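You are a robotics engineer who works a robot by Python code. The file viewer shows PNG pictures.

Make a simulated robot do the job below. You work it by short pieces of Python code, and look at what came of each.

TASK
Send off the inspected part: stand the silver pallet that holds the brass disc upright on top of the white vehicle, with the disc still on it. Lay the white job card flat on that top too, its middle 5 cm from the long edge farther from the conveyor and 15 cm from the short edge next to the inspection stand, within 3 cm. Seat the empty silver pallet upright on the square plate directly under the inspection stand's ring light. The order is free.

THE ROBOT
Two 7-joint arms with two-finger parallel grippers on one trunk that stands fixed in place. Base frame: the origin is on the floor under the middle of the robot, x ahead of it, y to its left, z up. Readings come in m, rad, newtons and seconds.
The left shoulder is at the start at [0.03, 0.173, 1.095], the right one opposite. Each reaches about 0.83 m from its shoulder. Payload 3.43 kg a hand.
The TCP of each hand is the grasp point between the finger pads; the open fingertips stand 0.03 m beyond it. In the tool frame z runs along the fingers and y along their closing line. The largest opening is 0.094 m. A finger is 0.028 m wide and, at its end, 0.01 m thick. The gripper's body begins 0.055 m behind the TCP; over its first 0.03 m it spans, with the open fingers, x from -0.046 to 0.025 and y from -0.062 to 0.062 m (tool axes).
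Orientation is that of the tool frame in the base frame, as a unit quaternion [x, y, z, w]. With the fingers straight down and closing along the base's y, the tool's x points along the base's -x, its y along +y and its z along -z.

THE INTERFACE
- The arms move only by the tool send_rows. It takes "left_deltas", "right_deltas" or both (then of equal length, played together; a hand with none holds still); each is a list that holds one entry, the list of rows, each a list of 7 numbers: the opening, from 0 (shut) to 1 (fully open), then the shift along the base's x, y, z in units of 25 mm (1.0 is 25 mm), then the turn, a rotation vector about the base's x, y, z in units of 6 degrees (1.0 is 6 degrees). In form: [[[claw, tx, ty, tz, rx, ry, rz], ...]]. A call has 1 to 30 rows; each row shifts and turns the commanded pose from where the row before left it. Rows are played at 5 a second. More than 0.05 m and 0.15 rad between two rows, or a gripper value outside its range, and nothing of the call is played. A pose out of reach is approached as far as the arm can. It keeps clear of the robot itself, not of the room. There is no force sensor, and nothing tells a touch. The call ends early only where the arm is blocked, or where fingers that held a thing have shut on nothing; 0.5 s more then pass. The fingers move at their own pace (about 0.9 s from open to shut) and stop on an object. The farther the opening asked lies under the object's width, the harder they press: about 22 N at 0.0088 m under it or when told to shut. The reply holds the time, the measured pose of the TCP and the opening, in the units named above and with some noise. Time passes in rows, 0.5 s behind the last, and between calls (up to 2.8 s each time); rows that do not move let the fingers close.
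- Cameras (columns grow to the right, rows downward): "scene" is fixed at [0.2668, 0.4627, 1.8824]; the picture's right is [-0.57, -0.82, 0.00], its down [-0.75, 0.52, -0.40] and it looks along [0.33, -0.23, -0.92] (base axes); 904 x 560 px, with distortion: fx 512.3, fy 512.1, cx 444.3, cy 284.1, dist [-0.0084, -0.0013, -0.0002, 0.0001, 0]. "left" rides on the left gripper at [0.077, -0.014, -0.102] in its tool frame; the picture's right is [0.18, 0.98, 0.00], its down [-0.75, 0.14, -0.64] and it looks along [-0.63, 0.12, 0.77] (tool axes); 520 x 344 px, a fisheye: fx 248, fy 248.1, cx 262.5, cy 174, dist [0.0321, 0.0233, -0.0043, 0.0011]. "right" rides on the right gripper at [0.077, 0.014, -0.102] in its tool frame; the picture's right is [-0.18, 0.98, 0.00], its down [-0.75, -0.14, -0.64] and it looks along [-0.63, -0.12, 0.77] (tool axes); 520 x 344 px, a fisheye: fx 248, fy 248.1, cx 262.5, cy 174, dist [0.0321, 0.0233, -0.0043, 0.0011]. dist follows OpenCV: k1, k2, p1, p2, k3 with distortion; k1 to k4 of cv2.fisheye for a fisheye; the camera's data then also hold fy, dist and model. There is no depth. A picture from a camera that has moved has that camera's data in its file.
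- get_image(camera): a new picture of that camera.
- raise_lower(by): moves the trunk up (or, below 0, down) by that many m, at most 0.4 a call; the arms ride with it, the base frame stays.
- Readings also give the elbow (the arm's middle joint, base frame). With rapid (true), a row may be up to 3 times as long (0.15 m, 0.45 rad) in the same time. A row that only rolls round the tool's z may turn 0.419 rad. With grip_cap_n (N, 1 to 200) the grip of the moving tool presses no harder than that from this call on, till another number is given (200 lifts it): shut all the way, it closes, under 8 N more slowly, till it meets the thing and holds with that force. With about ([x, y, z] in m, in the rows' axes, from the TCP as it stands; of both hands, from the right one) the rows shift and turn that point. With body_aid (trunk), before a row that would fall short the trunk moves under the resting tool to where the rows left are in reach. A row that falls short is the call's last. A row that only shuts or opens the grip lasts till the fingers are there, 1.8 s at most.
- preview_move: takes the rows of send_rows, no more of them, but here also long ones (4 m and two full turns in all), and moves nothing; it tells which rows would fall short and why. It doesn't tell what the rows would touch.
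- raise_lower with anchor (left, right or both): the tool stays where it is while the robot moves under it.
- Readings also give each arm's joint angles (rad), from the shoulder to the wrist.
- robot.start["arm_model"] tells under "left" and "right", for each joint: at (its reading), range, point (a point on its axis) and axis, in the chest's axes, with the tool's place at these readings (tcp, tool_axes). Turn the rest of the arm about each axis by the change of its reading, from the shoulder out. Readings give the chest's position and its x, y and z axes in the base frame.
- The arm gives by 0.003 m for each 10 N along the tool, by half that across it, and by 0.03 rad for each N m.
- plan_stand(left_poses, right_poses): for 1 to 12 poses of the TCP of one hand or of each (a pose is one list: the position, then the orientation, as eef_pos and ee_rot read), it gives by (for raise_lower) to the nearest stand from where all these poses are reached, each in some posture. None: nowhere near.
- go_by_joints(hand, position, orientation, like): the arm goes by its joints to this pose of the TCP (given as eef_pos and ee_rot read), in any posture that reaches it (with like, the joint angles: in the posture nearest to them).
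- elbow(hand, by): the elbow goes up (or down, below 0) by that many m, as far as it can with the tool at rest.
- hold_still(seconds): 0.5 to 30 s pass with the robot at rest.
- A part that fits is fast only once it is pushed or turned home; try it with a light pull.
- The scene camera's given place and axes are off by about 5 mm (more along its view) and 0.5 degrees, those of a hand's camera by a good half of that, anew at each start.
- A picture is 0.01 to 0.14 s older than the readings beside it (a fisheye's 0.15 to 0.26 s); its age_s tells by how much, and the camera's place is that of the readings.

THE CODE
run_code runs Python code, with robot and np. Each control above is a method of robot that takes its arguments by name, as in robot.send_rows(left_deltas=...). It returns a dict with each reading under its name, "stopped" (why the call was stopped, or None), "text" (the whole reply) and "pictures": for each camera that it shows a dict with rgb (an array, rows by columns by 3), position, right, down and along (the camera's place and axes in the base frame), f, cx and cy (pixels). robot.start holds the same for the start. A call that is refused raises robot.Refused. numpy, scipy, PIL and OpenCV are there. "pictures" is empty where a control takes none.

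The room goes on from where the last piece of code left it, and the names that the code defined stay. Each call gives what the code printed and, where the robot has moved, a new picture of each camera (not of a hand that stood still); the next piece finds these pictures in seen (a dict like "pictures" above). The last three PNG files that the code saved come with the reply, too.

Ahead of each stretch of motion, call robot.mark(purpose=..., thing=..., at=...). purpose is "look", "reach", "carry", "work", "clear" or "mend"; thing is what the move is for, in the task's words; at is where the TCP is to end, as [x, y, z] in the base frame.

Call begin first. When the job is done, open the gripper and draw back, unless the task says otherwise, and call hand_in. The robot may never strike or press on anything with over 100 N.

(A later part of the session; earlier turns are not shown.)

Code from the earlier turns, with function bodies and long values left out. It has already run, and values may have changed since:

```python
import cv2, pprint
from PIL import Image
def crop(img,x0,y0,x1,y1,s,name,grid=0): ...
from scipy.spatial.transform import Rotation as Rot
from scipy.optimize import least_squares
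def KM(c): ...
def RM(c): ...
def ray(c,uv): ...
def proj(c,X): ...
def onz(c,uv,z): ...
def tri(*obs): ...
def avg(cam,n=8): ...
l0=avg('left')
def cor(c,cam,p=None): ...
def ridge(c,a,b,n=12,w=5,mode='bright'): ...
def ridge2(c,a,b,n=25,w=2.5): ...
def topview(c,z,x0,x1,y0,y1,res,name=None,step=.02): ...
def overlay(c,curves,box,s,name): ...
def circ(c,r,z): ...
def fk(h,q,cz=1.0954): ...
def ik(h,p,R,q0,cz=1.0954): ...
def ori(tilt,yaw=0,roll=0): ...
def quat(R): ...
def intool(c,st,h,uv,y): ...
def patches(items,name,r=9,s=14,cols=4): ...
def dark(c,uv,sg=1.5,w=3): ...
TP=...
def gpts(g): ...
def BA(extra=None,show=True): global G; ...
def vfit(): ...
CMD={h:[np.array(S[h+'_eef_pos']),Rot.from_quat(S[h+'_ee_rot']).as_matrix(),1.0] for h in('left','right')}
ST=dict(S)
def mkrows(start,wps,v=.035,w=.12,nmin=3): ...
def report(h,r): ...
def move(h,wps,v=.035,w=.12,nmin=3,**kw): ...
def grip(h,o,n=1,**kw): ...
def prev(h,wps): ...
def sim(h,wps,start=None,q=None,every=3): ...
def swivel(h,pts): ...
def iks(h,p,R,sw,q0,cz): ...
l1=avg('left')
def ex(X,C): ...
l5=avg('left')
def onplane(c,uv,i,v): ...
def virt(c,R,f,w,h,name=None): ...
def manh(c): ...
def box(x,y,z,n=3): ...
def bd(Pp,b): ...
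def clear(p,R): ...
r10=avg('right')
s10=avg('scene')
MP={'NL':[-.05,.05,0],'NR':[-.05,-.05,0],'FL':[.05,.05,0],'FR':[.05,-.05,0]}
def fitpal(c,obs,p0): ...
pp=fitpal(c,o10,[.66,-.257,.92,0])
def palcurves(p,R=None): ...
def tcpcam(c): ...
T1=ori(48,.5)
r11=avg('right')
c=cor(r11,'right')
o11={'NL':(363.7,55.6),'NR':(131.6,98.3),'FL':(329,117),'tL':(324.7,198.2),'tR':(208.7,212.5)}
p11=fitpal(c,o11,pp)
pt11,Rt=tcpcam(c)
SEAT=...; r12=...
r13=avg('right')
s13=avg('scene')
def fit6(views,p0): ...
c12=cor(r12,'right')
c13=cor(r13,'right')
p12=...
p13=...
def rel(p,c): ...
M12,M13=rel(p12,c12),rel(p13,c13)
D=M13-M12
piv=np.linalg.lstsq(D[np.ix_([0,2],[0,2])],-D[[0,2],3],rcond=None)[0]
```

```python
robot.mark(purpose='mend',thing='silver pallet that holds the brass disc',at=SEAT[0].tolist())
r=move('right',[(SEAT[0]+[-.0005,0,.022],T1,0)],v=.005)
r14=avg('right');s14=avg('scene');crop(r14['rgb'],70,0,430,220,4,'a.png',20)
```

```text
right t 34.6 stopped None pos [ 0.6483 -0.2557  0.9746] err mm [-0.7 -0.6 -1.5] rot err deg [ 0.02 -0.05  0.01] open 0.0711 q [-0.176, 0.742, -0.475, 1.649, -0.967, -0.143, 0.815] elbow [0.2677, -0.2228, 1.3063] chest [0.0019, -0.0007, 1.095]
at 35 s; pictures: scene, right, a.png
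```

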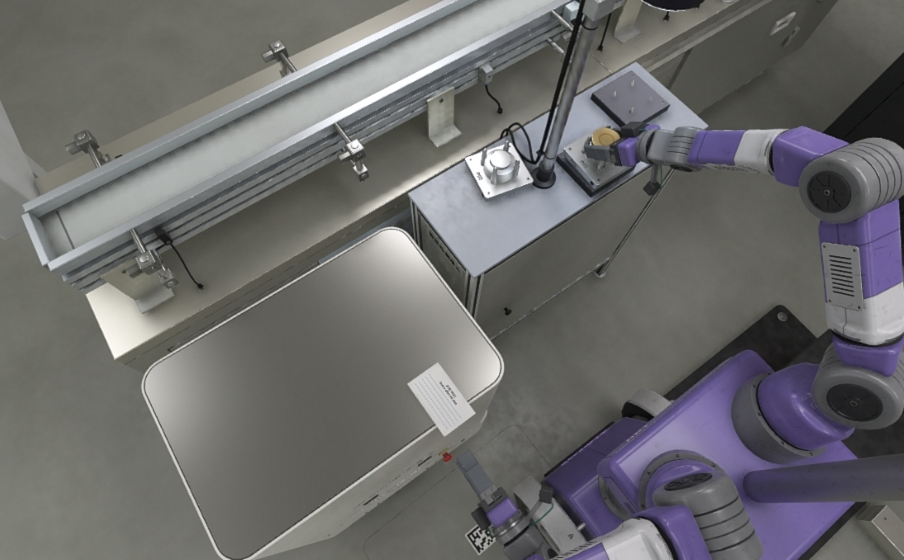

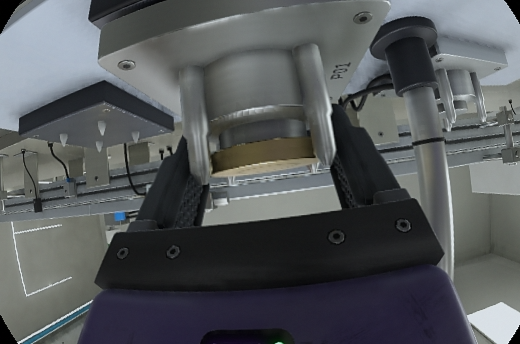

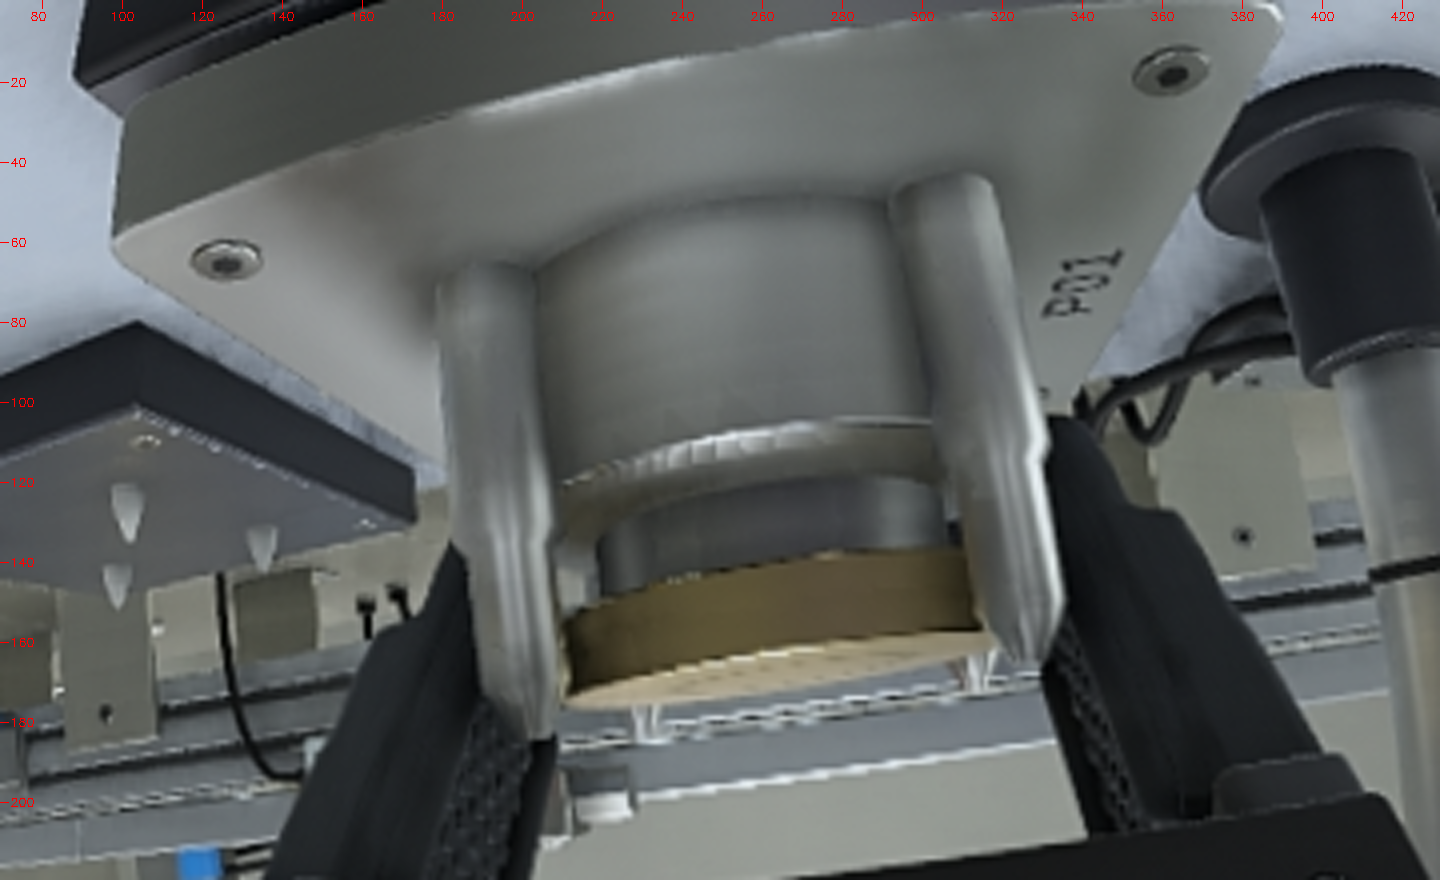

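```python
c14=cor(r14,'right')
o14={'NL':(362.2,17),'NR':(126,64.5),'tL':(326.5,164.8),'tR':(204.5,184.5),'cTL':(390,2),'cTR':(97.3,60),'cBR':(101,25.5)}
p14=fit6([(c14,o14)],p11);print('rel',p14[:3]-tcpcam(c14)[0])
a=np.hstack([crop(s['rgb'],545,110,645,205,6,'a.png',10) for s in(s10,s14)]);Image.fromarray(a).save('a.png')
a=np.vstack([np.hstack([crop((np.clip(s['rgb']/255.*2.2,0,1)**.8*255).astype(np.uint8),130,95,400,240,3,'b.png',20) for s in ss]) for ss in((r10,r12),(r13,r14))]);Image.fromarray(a).save('b.png')
def toolpt(c,uv,i,v):
    pt,Rt=tcpcam(c);o,d=ray(c,uv);o=Rt.T@(o-pt);d=Rt.T@d;return o+d*(v-o[i])/d[i]
lc0=cor(l0,'left')
def ltool(uv,x):
    p,R=TP['left'];o,d=ray(lc0,uv);o=R.T@(o-p);d=R.T@d;return o+d*(x-o[0])/d[0]
print('tip',ltool((237.3,110),.014),ltool((289,119),.014));print('face',ltool((234.3,134),.014),'rail',[ltool(u,.013) for u in[(238.2,140),(234.5,170),(228,218)]])
print('far rail',[ltool(u,-.013) for u in[(278,181),(279.5,205)]],'far tip',ltool((279.7,156),-.014))
```

```text
pallet [ 0.6532 -0.2574  0.9273] rot [-1.15 -0.74 -1.26] res [ 0.7 -0.8 -0.7 -2.1  2.3 -1.3 -2.7 -1.4  0.   2.2  0.3  1.7 -0.   2.1]
rel [ 0.0041 -0.0001 -0.0484]
tip [ 0.014  -0.0161  0.031 ] [0.014  0.0153 0.0308]
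face [ 0.014  -0.0154  0.0035] rail [array([ 0.013 , -0.013 ,  0.0002]), array([ 0.013 , -0.0129, -0.023 ]), array([ 0.013 , -0.0131, -0.0487])]
far rail [array([-0.013 ,  0.0132,  0.0042]), array([-0.013 ,  0.0131, -0.0146])] far tip [-0.014   0.0161  0.0309]
at 35 s; pictures: a.png, b.png
```

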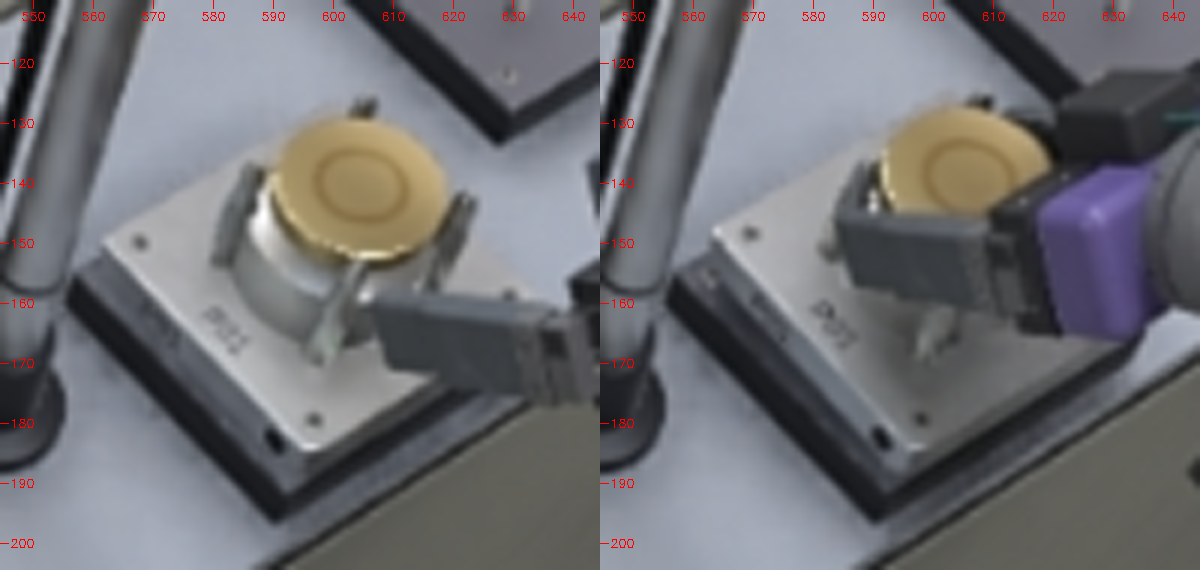

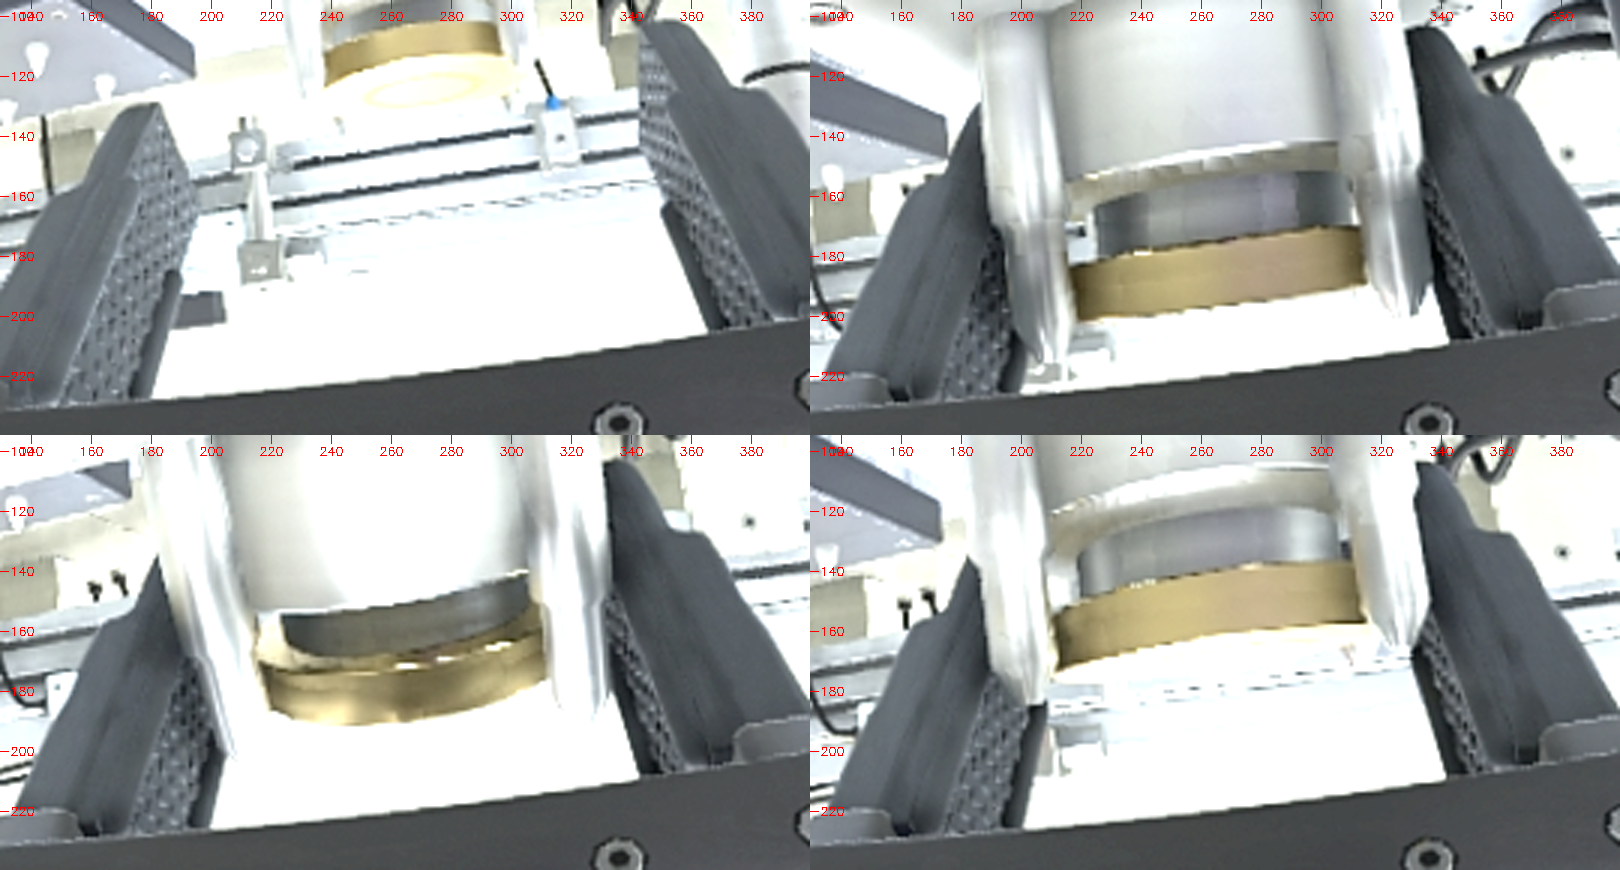

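```python
c11=cor(r11,'right')
def frontview(c,x,y0,y1,z0,z1,res,name,off=np.zeros(3),R=np.eye(3),gain=1):
    ys=np.arange(y1,y0,-res);zs=np.arange(z1,z0,-res);ZZ,YY=np.meshgrid(zs,ys,indexing='ij')
    U=proj(c,np.stack([np.full(ZZ.size,x),YY.ravel(),ZZ.ravel()],1)@R.T+off).reshape(*ZZ.shape,2).astype(np.float32)
    a=(cv2.remap(c['rgb'],U[...,0],U[...,1],cv2.INTER_CUBIC)*float(gain)).clip(0,255).astype(np.uint8)
    for z in np.arange(np.ceil(z0/.005)*.005,z1,.005):
        Y=int(round((z1-z)/res));cv2.putText(a,'%d'%round(z*1000),(2,Y+4),0,.4,(255,0,0))
        for y in np.arange(np.ceil(y0/.005)*.005,y1,.005): cv2.circle(a,(int(round((y1-y)/res)),Y),1,(255,0,0),-1)
    for y in np.arange(np.ceil(y0/.005)*.005,y1,.005): cv2.putText(a,'%d'%round(y*1000),(int(round((y1-y)/res))-8,12),0,.4,(255,0,0))
    Image.fromarray(a).save(name)
frontview(c11,-.028,-.06,.06,-.015,.065,.0001,'a.png',p11[:3],Rot.from_euler('z',p11[3]).as_matrix(),1.3)
cl1=cor(l1,'left')
pe=fitpal(cl1,{'NL':(107.7,77.5),'FL':(129,136),'tL':(58.5,166.5)},[.77,-.05,.9,-.2])
def silh(c,p,uv,ax):
    R=Rot.from_euler('z',p[3]).as_matrix();o,d=ray(c,uv);o=R.T@(o-p[:3]);d=R.T@d;t=(np.array(ax)-o[:2])@d[:2]/(d[:2]@d[:2]);q=o+t*d;return round(float(np.linalg.norm(q[:2]-ax)),4),round(float(q[2]),4)
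print('boss',silh(cl1,pe,(104.5,115),[0,0]),'post',[silh(cl1,pe,u,[-.0278,.0278]) for u in[(72,95),(91,102),(62,125),(78,133),(56,150),(70,152)]])
for n,uv in(('open',(384,124.5)),('r12',(365.5,127.5)),('r14',(364.3,127.5))): print(n,toolpt(c11,uv,0,.0145))
print([toolpt(c11,u,0,-.013) for u in[(349.3,166),(189.5,186)]],[toolpt(c11,u,0,-.013) for u in[(329.5,168),(208.3,185)]])
crop(r14['rgb'],160,90,380,220,6,'b.png',10)
```

```text
pallet [ 0.7712 -0.0517  0.9004] yaw -11.67 res [-0.   0.   0.  -0.1  0.   0.1]
boss (0.0355, -0.001) post [(0.007, 0.0069), (0.0072, 0.0065), (0.006, 0.0286), (0.0059, 0.0301), (0.0046, 0.0452), (0.0046, 0.0437)]
open [ 0.0145  0.0632 -0.0001]
r12 [ 0.0145  0.0529 -0.0009]
r14 [ 0.0145  0.0523 -0.0008]
[array([-0.013 ,  0.0469,  0.0043]), array([-0.013 , -0.0487,  0.0061])] [array([-0.013 ,  0.0354,  0.005 ]), array([-0.013 , -0.036 ,  0.0046])]
at 35 s; pictures: a.png, b.png
```

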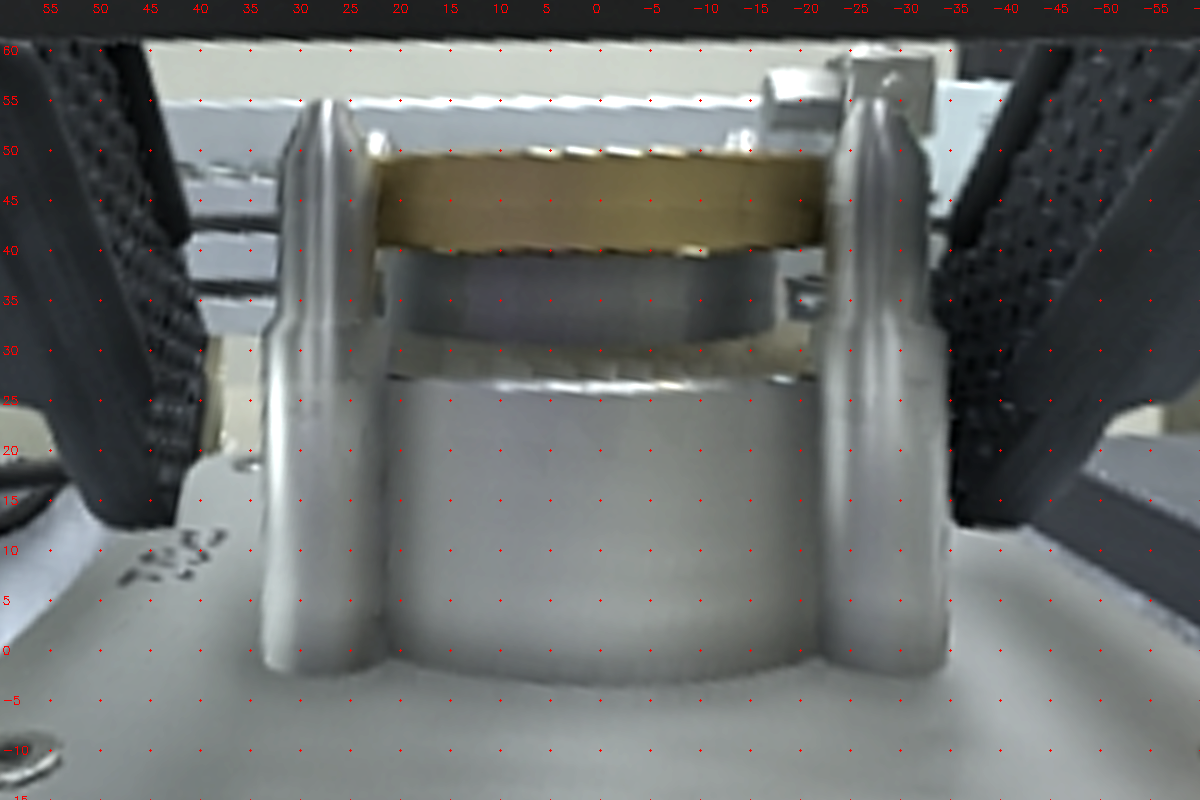

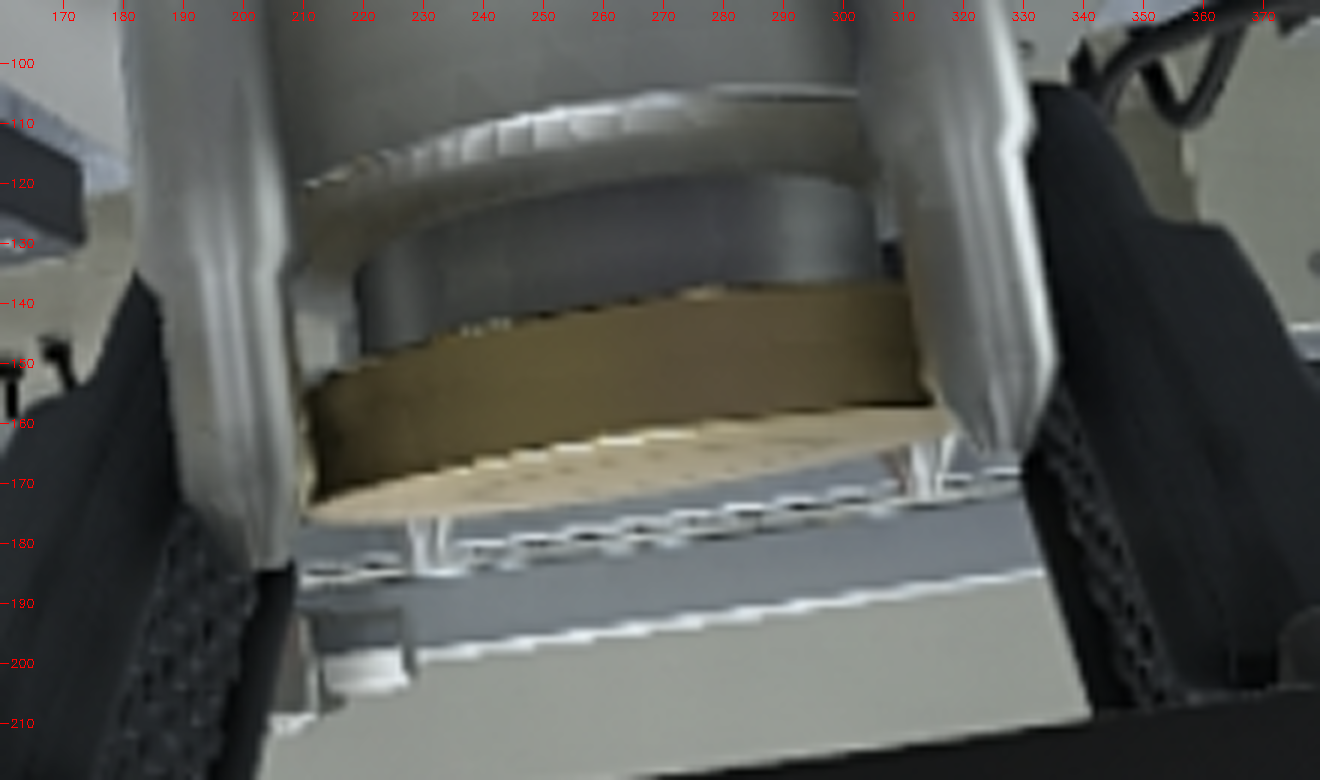

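```python
print(onz(c12,(86.7,60.5),.902),onz(c14,(87.7,19),.902))
r=move('right',[(SEAT[0]+[.003,0,.016],T1,0)],v=.003)
r=grip('right',1)
r15=avg('right');s15=avg('scene');crop(r15['rgb'],70,0,430,220,4,'a.png',20)
a=np.hstack([crop(s['rgb'],545,110,645,205,6,'b.png',10) for s in(s10,s15)]);Image.fromarray(a).save('b.png')
```

```text
[ 0.5967 -0.325   0.902 ] [ 0.5932 -0.3238  0.902 ]
right t 35.7 stopped None pos [ 0.6531 -0.2547  0.9691] err mm [ 0.6  0.4 -1. ] rot err deg [0.28 0.1  0.  ] open 0.0711 q [-0.159, 0.761, -0.457, 1.627, -0.97, -0.138, 0.82] elbow [0.2775, -0.2265, 1.3049] chest [0.0015, -0.0008, 1.095]
right t 36.6 stopped None pos [ 0.6533 -0.2547  0.9695] err mm [ 0.8  0.4 -0.6] rot err deg [ 0.07 -0.41 -0.09] open 0.0939 q [-0.178, 0.77, -0.487, 1.628, -0.948, -0.159, 0.812] elbow [0.2774, -0.2199, 1.3005] chest [0.0001, 0.0012, 1.0946]
at 37 s; pictures: scene, right, a.png, b.png
```

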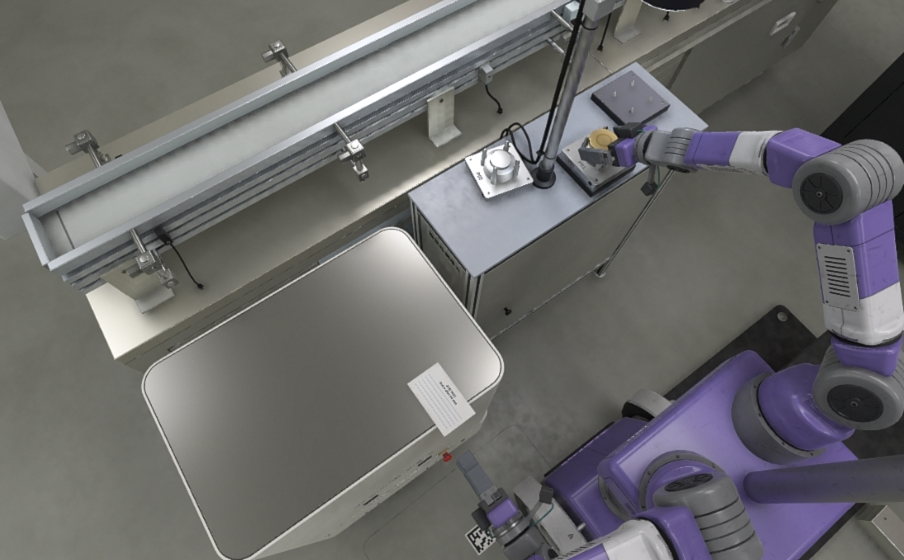

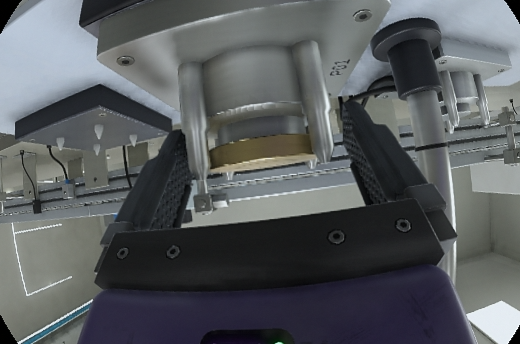

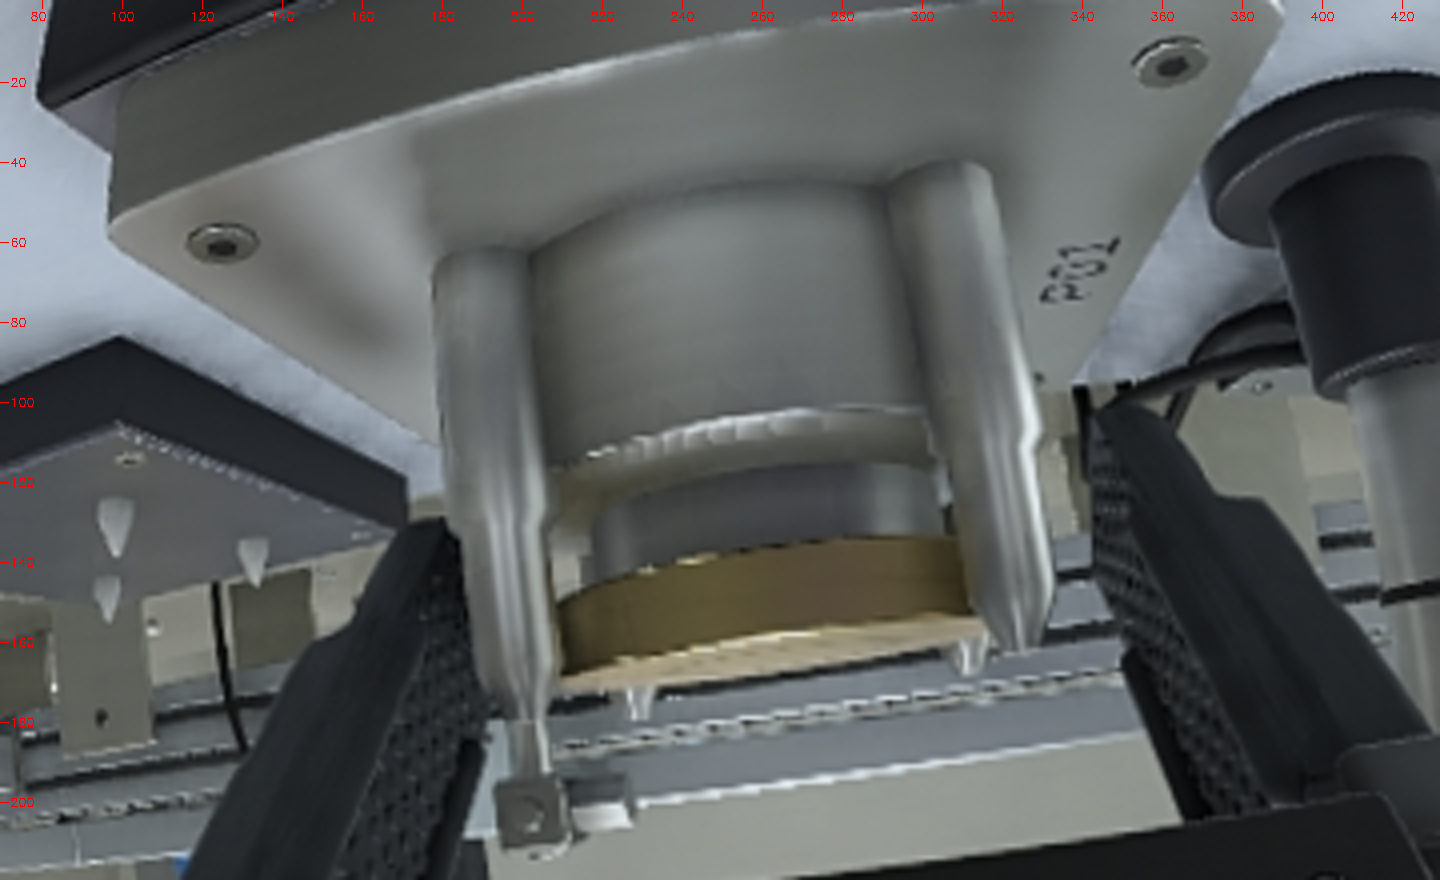

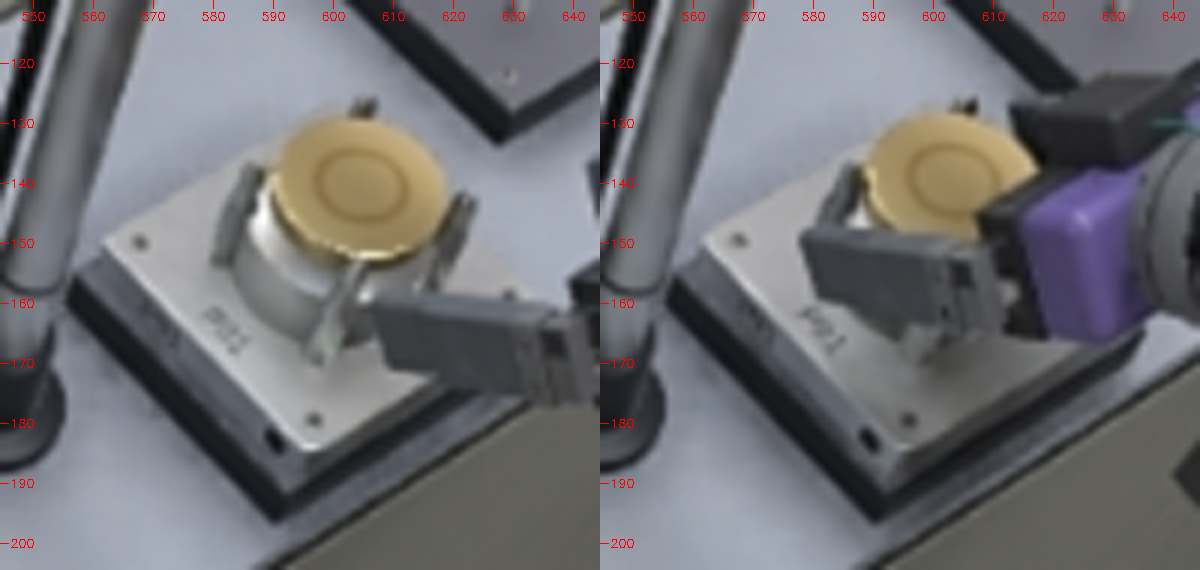

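```python
c15=cor(r15,'right')
p15=fitpal(c15,{'NL':(361.8,14.7),'NR':(125,60.3),'tL':(323.7,162),'tR':(202.3,179.5),'FL':(328.5,93.5)},p11);pt,_=tcpcam(c15);print(p15[:3]-pt)
T2=ori(34,.5)
g2=CMD['right'][0]+p15[:3]+[-.0072,0,.0397]-pt;print(g2)
r=prev('right',[(g2,T2,1),(g2+[0,0,.045],T2,0),([.58,-.23,1.0],T2,0),([.57,0,1.0],ori(34,20),0),([.58,.30,.96],ori(34,35),0),([.58,.30,.916],ori(34,35),0)])
robot.mark(purpose='mend',thing='silver pallet that holds the brass disc',at=g2.tolist())
r=move('right',[(g2,T2,1)],v=.01,w=.08)
r16=avg('right');s16=avg('scene');crop(r16['rgb'],70,0,430,220,4,'a.png',20)
crop(s16['rgb'],540,90,680,210,8,'b.png',10)
```

```text
pallet [ 0.659 -0.256  0.921] yaw 0.44 res [-0.4 -0.5  1.1  0.6  1.6 -0.2 -2.  -0.4 -0.4  1.2]
[ 0.0048  0.0006 -0.0504]
[ 0.6501 -0.2545  0.9595]
every row is in reach
right t 38.1 stopped None pos [ 0.6509 -0.2539  0.9586] err mm [ 0.8  0.6 -0.9] rot err deg [ 0.13 -0.08  0.26] open 0.0939 q [0.323, 0.784, 0.305, 1.442, -1.018, 0.463, 0.534] elbow [0.2711, -0.3117, 1.2608] chest [0.0002, 0.0012, 1.0943]
at 38 s; pictures: scene, right, a.png, b.png
```

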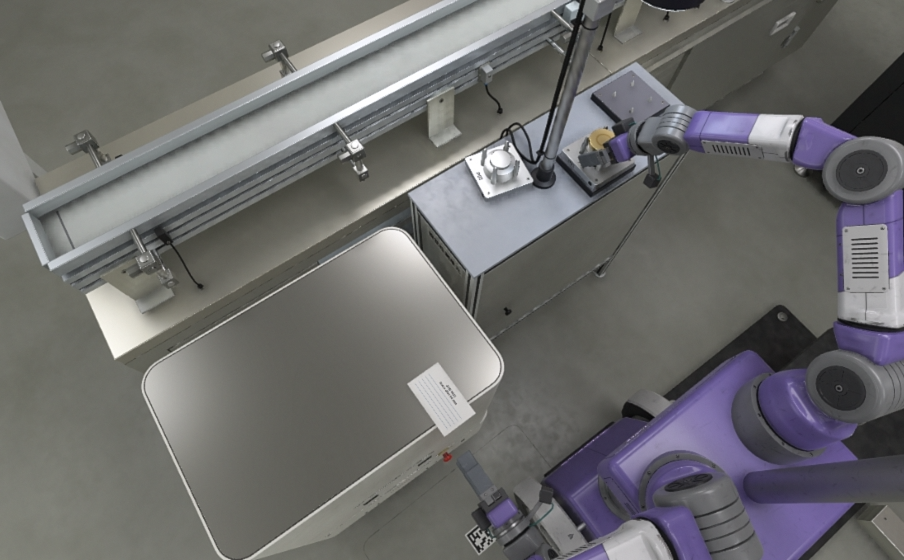

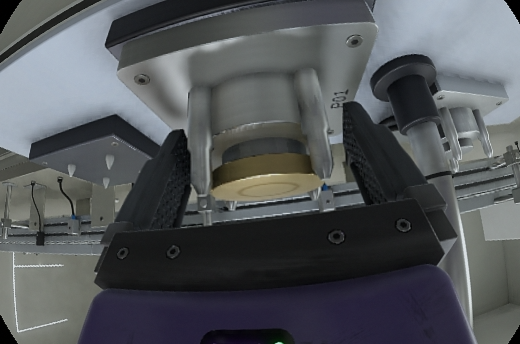

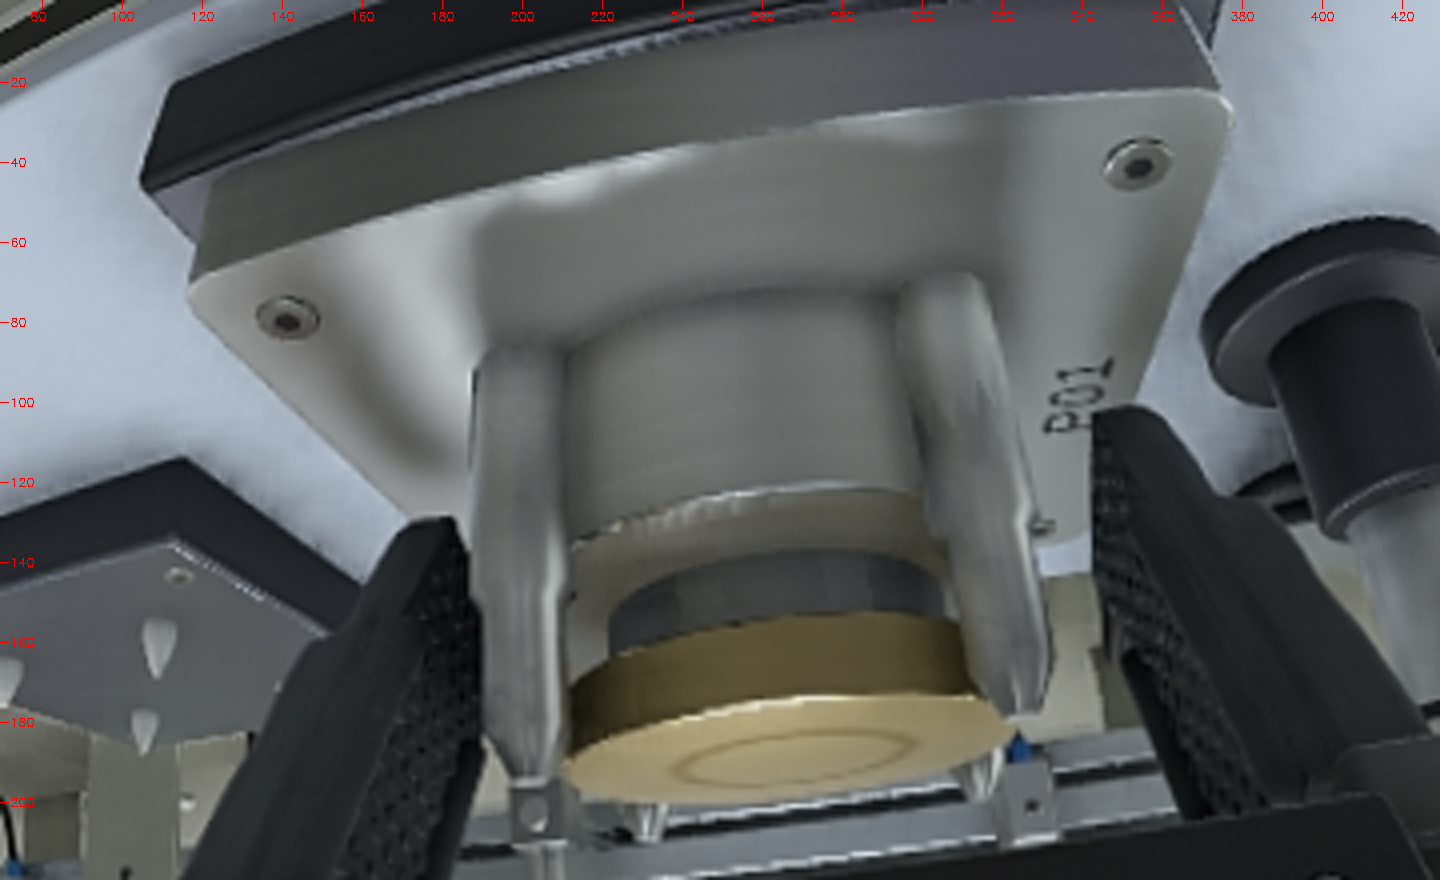

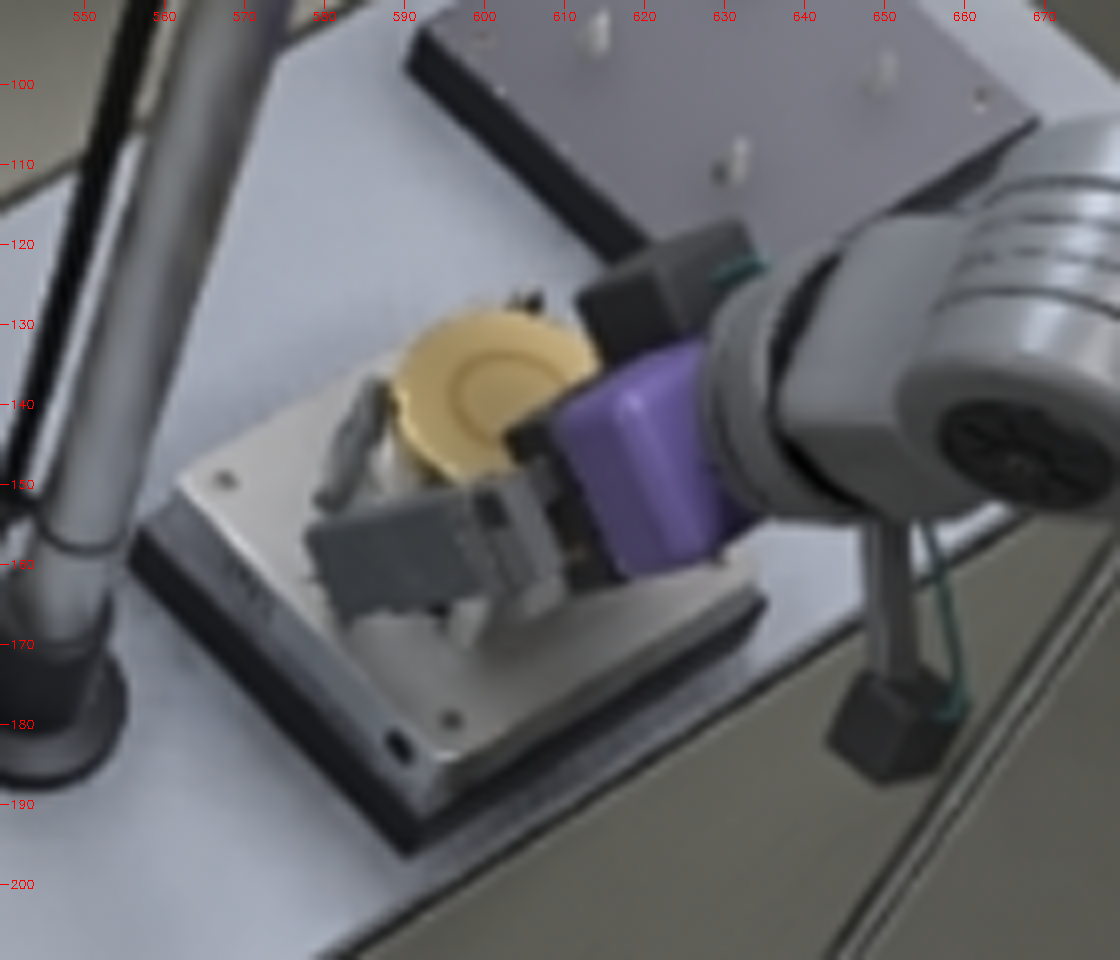

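```python
c16=cor(r16,'right');o16={'NL':(353.7,40.3),'NR':(141.5,78.8),'tL':(324.5,178),'tR':(201.7,193.5),'FL':(329.5,131)}
p16=fitpal(c16,o16,p11);pt,_=tcpcam(c16);print(p16[:3]-pt)
r=grip('right',0)
r17=avg('right');ST17=dict(ST)
if r['right_opening']<.0717:
    robot.mark(purpose='carry',thing='silver pallet that holds the brass disc',at=[.58,.30,.916])
    r=move('right',[(g2+[0,0,.035],T2,0)],v=.008)
    r18=avg('right');s18=avg('scene');crop(r18['rgb'],70,0,430,220,4,'b.png',20)
crop(r17['rgb'],70,0,430,220,4,'a.png',20)
```

```text
pallet [ 0.6608 -0.2558  0.9206] yaw 0.31 res [-0.5 -0.2  0.9 -0.4  0.3 -0.3 -1.   0.   0.6  1.7]
[ 0.0091 -0.0005 -0.0387]
right t 39.2 stopped None pos [ 0.6498 -0.2558  0.9589] err mm [-0.3 -1.3 -0.6] rot err deg [-0.03  0.17 -0.03] open 0.0714 q [0.319, 0.784, 0.302, 1.442, -1.018, 0.463, 0.538] elbow [0.2718, -0.3059, 1.263] chest [0.0003, 0.0009, 1.0943]
right t 40.9 stopped None pos [ 0.6496 -0.2563  0.9921] err mm [-0.5 -1.8 -2.4] rot err deg [0.19 0.28 0.04] open 0.0714 q [0.353, 0.742, 0.389, 1.422, -0.988, 0.552, 0.487] elbow [0.2632, -0.3137, 1.2709] chest [0.0007, -0.0012, 1.0936]
at 41 s; pictures: scene, right, b.png, a.png
```

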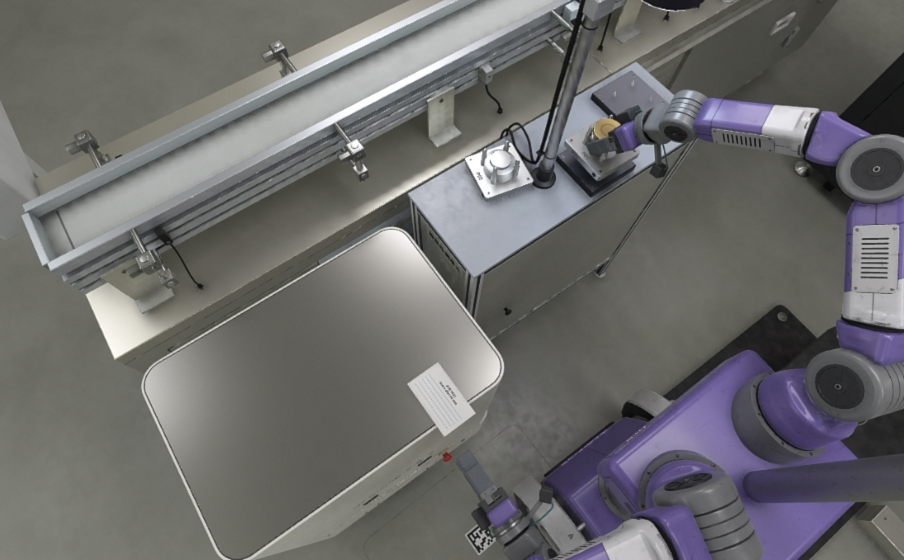

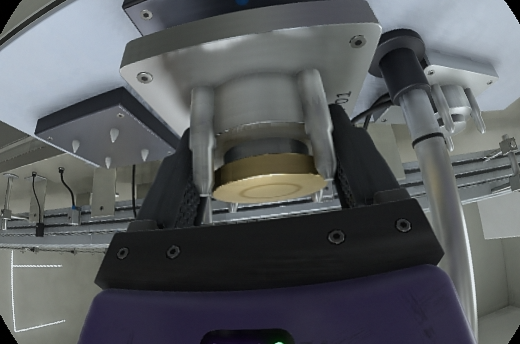

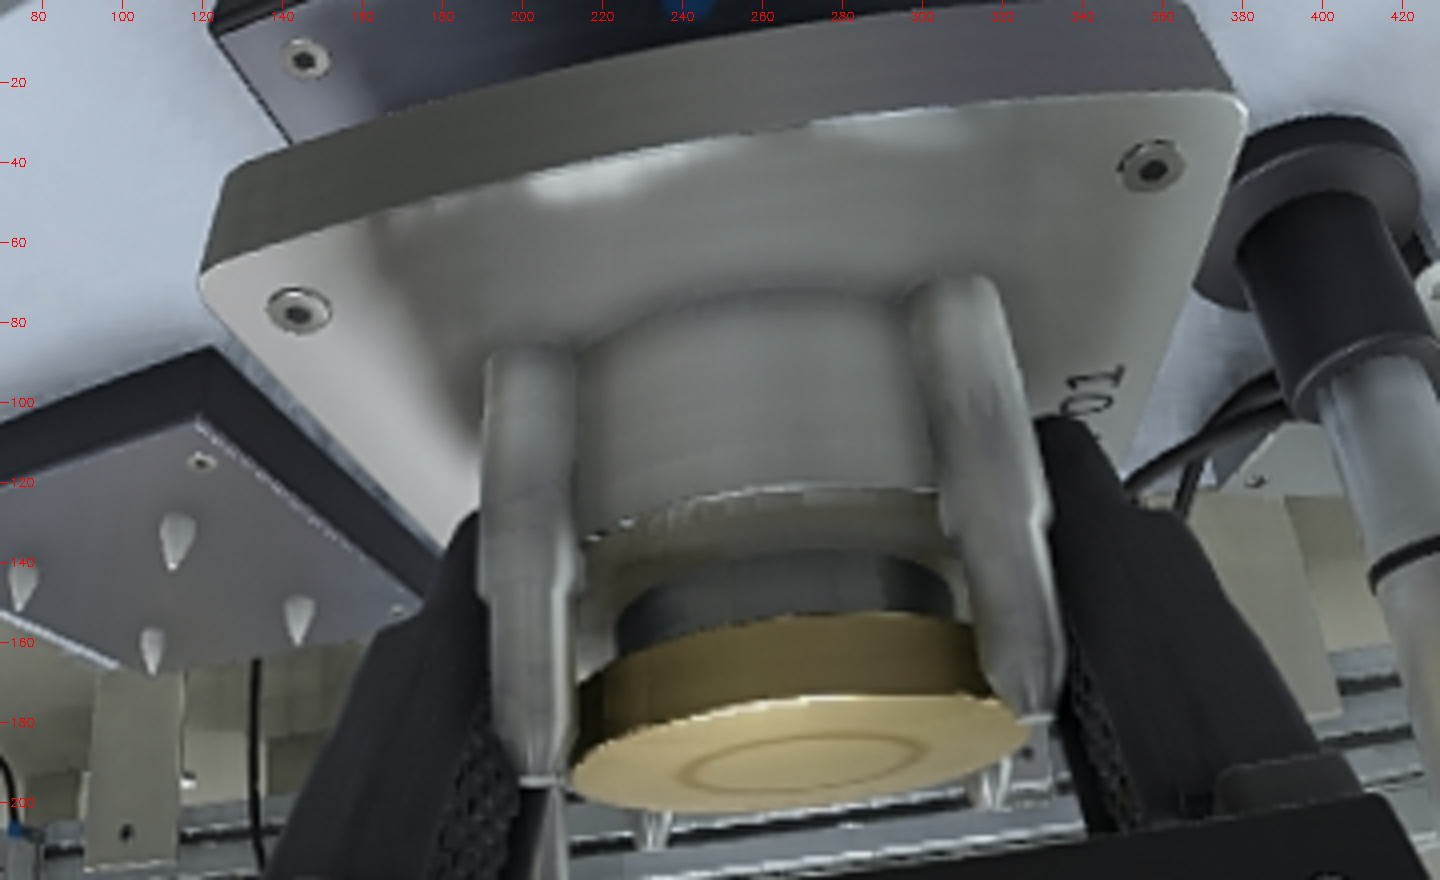

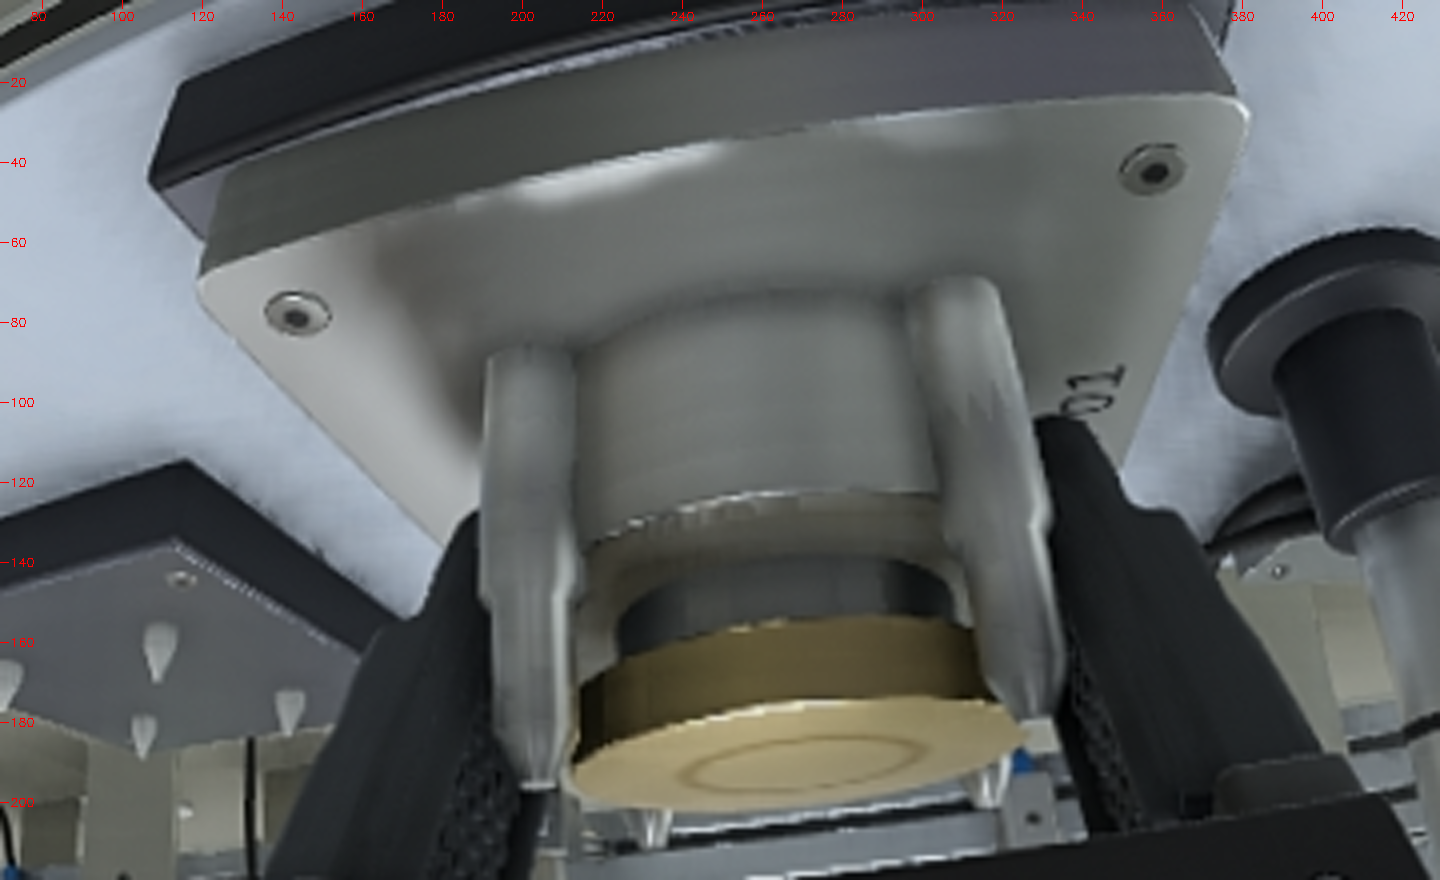

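```python
T3=ori(34,35)
W=[([.60,-.245,1.0],T2,0),([.575,-.18,1.0],ori(34,2),0),([.575,0,.995],ori(34,15),0),([.58,.24,.97],ori(34,32),0),([.581,.30,.945],T3,0),([.581,.301,.928],T3,0)]
rows,_=mkrows(CMD['right'],W,v=.027);t=robot.preview_move(right_deltas=[rows])['text'];print(len(rows),t)
if t.startswith('every'):
    r=move('right',W,v=.027)
    r19=avg('right');s19=avg('scene');l19=avg('left');crop(r19['rgb'],70,0,430,220,4,'a.png',20)
    crop(s19['rgb'],340,240,520,400,6,'b.png',10)
```

```text
26 every row is in reach
right t 47.3 stopped None pos [0.5803 0.2992 0.9293] err mm [-0.7 -1.8  1.3] rot err deg [-0.08  0.1  -0.22] open 0.0714 q [-0.557, 1.527, 0.492, 0.635, -1.072, 0.799, 0.492] elbow [0.2955, 0.0081, 1.1407] chest [0.0009, -0.0008, 1.0948]
at 47 s; pictures: scene, right, a.png, b.png
```

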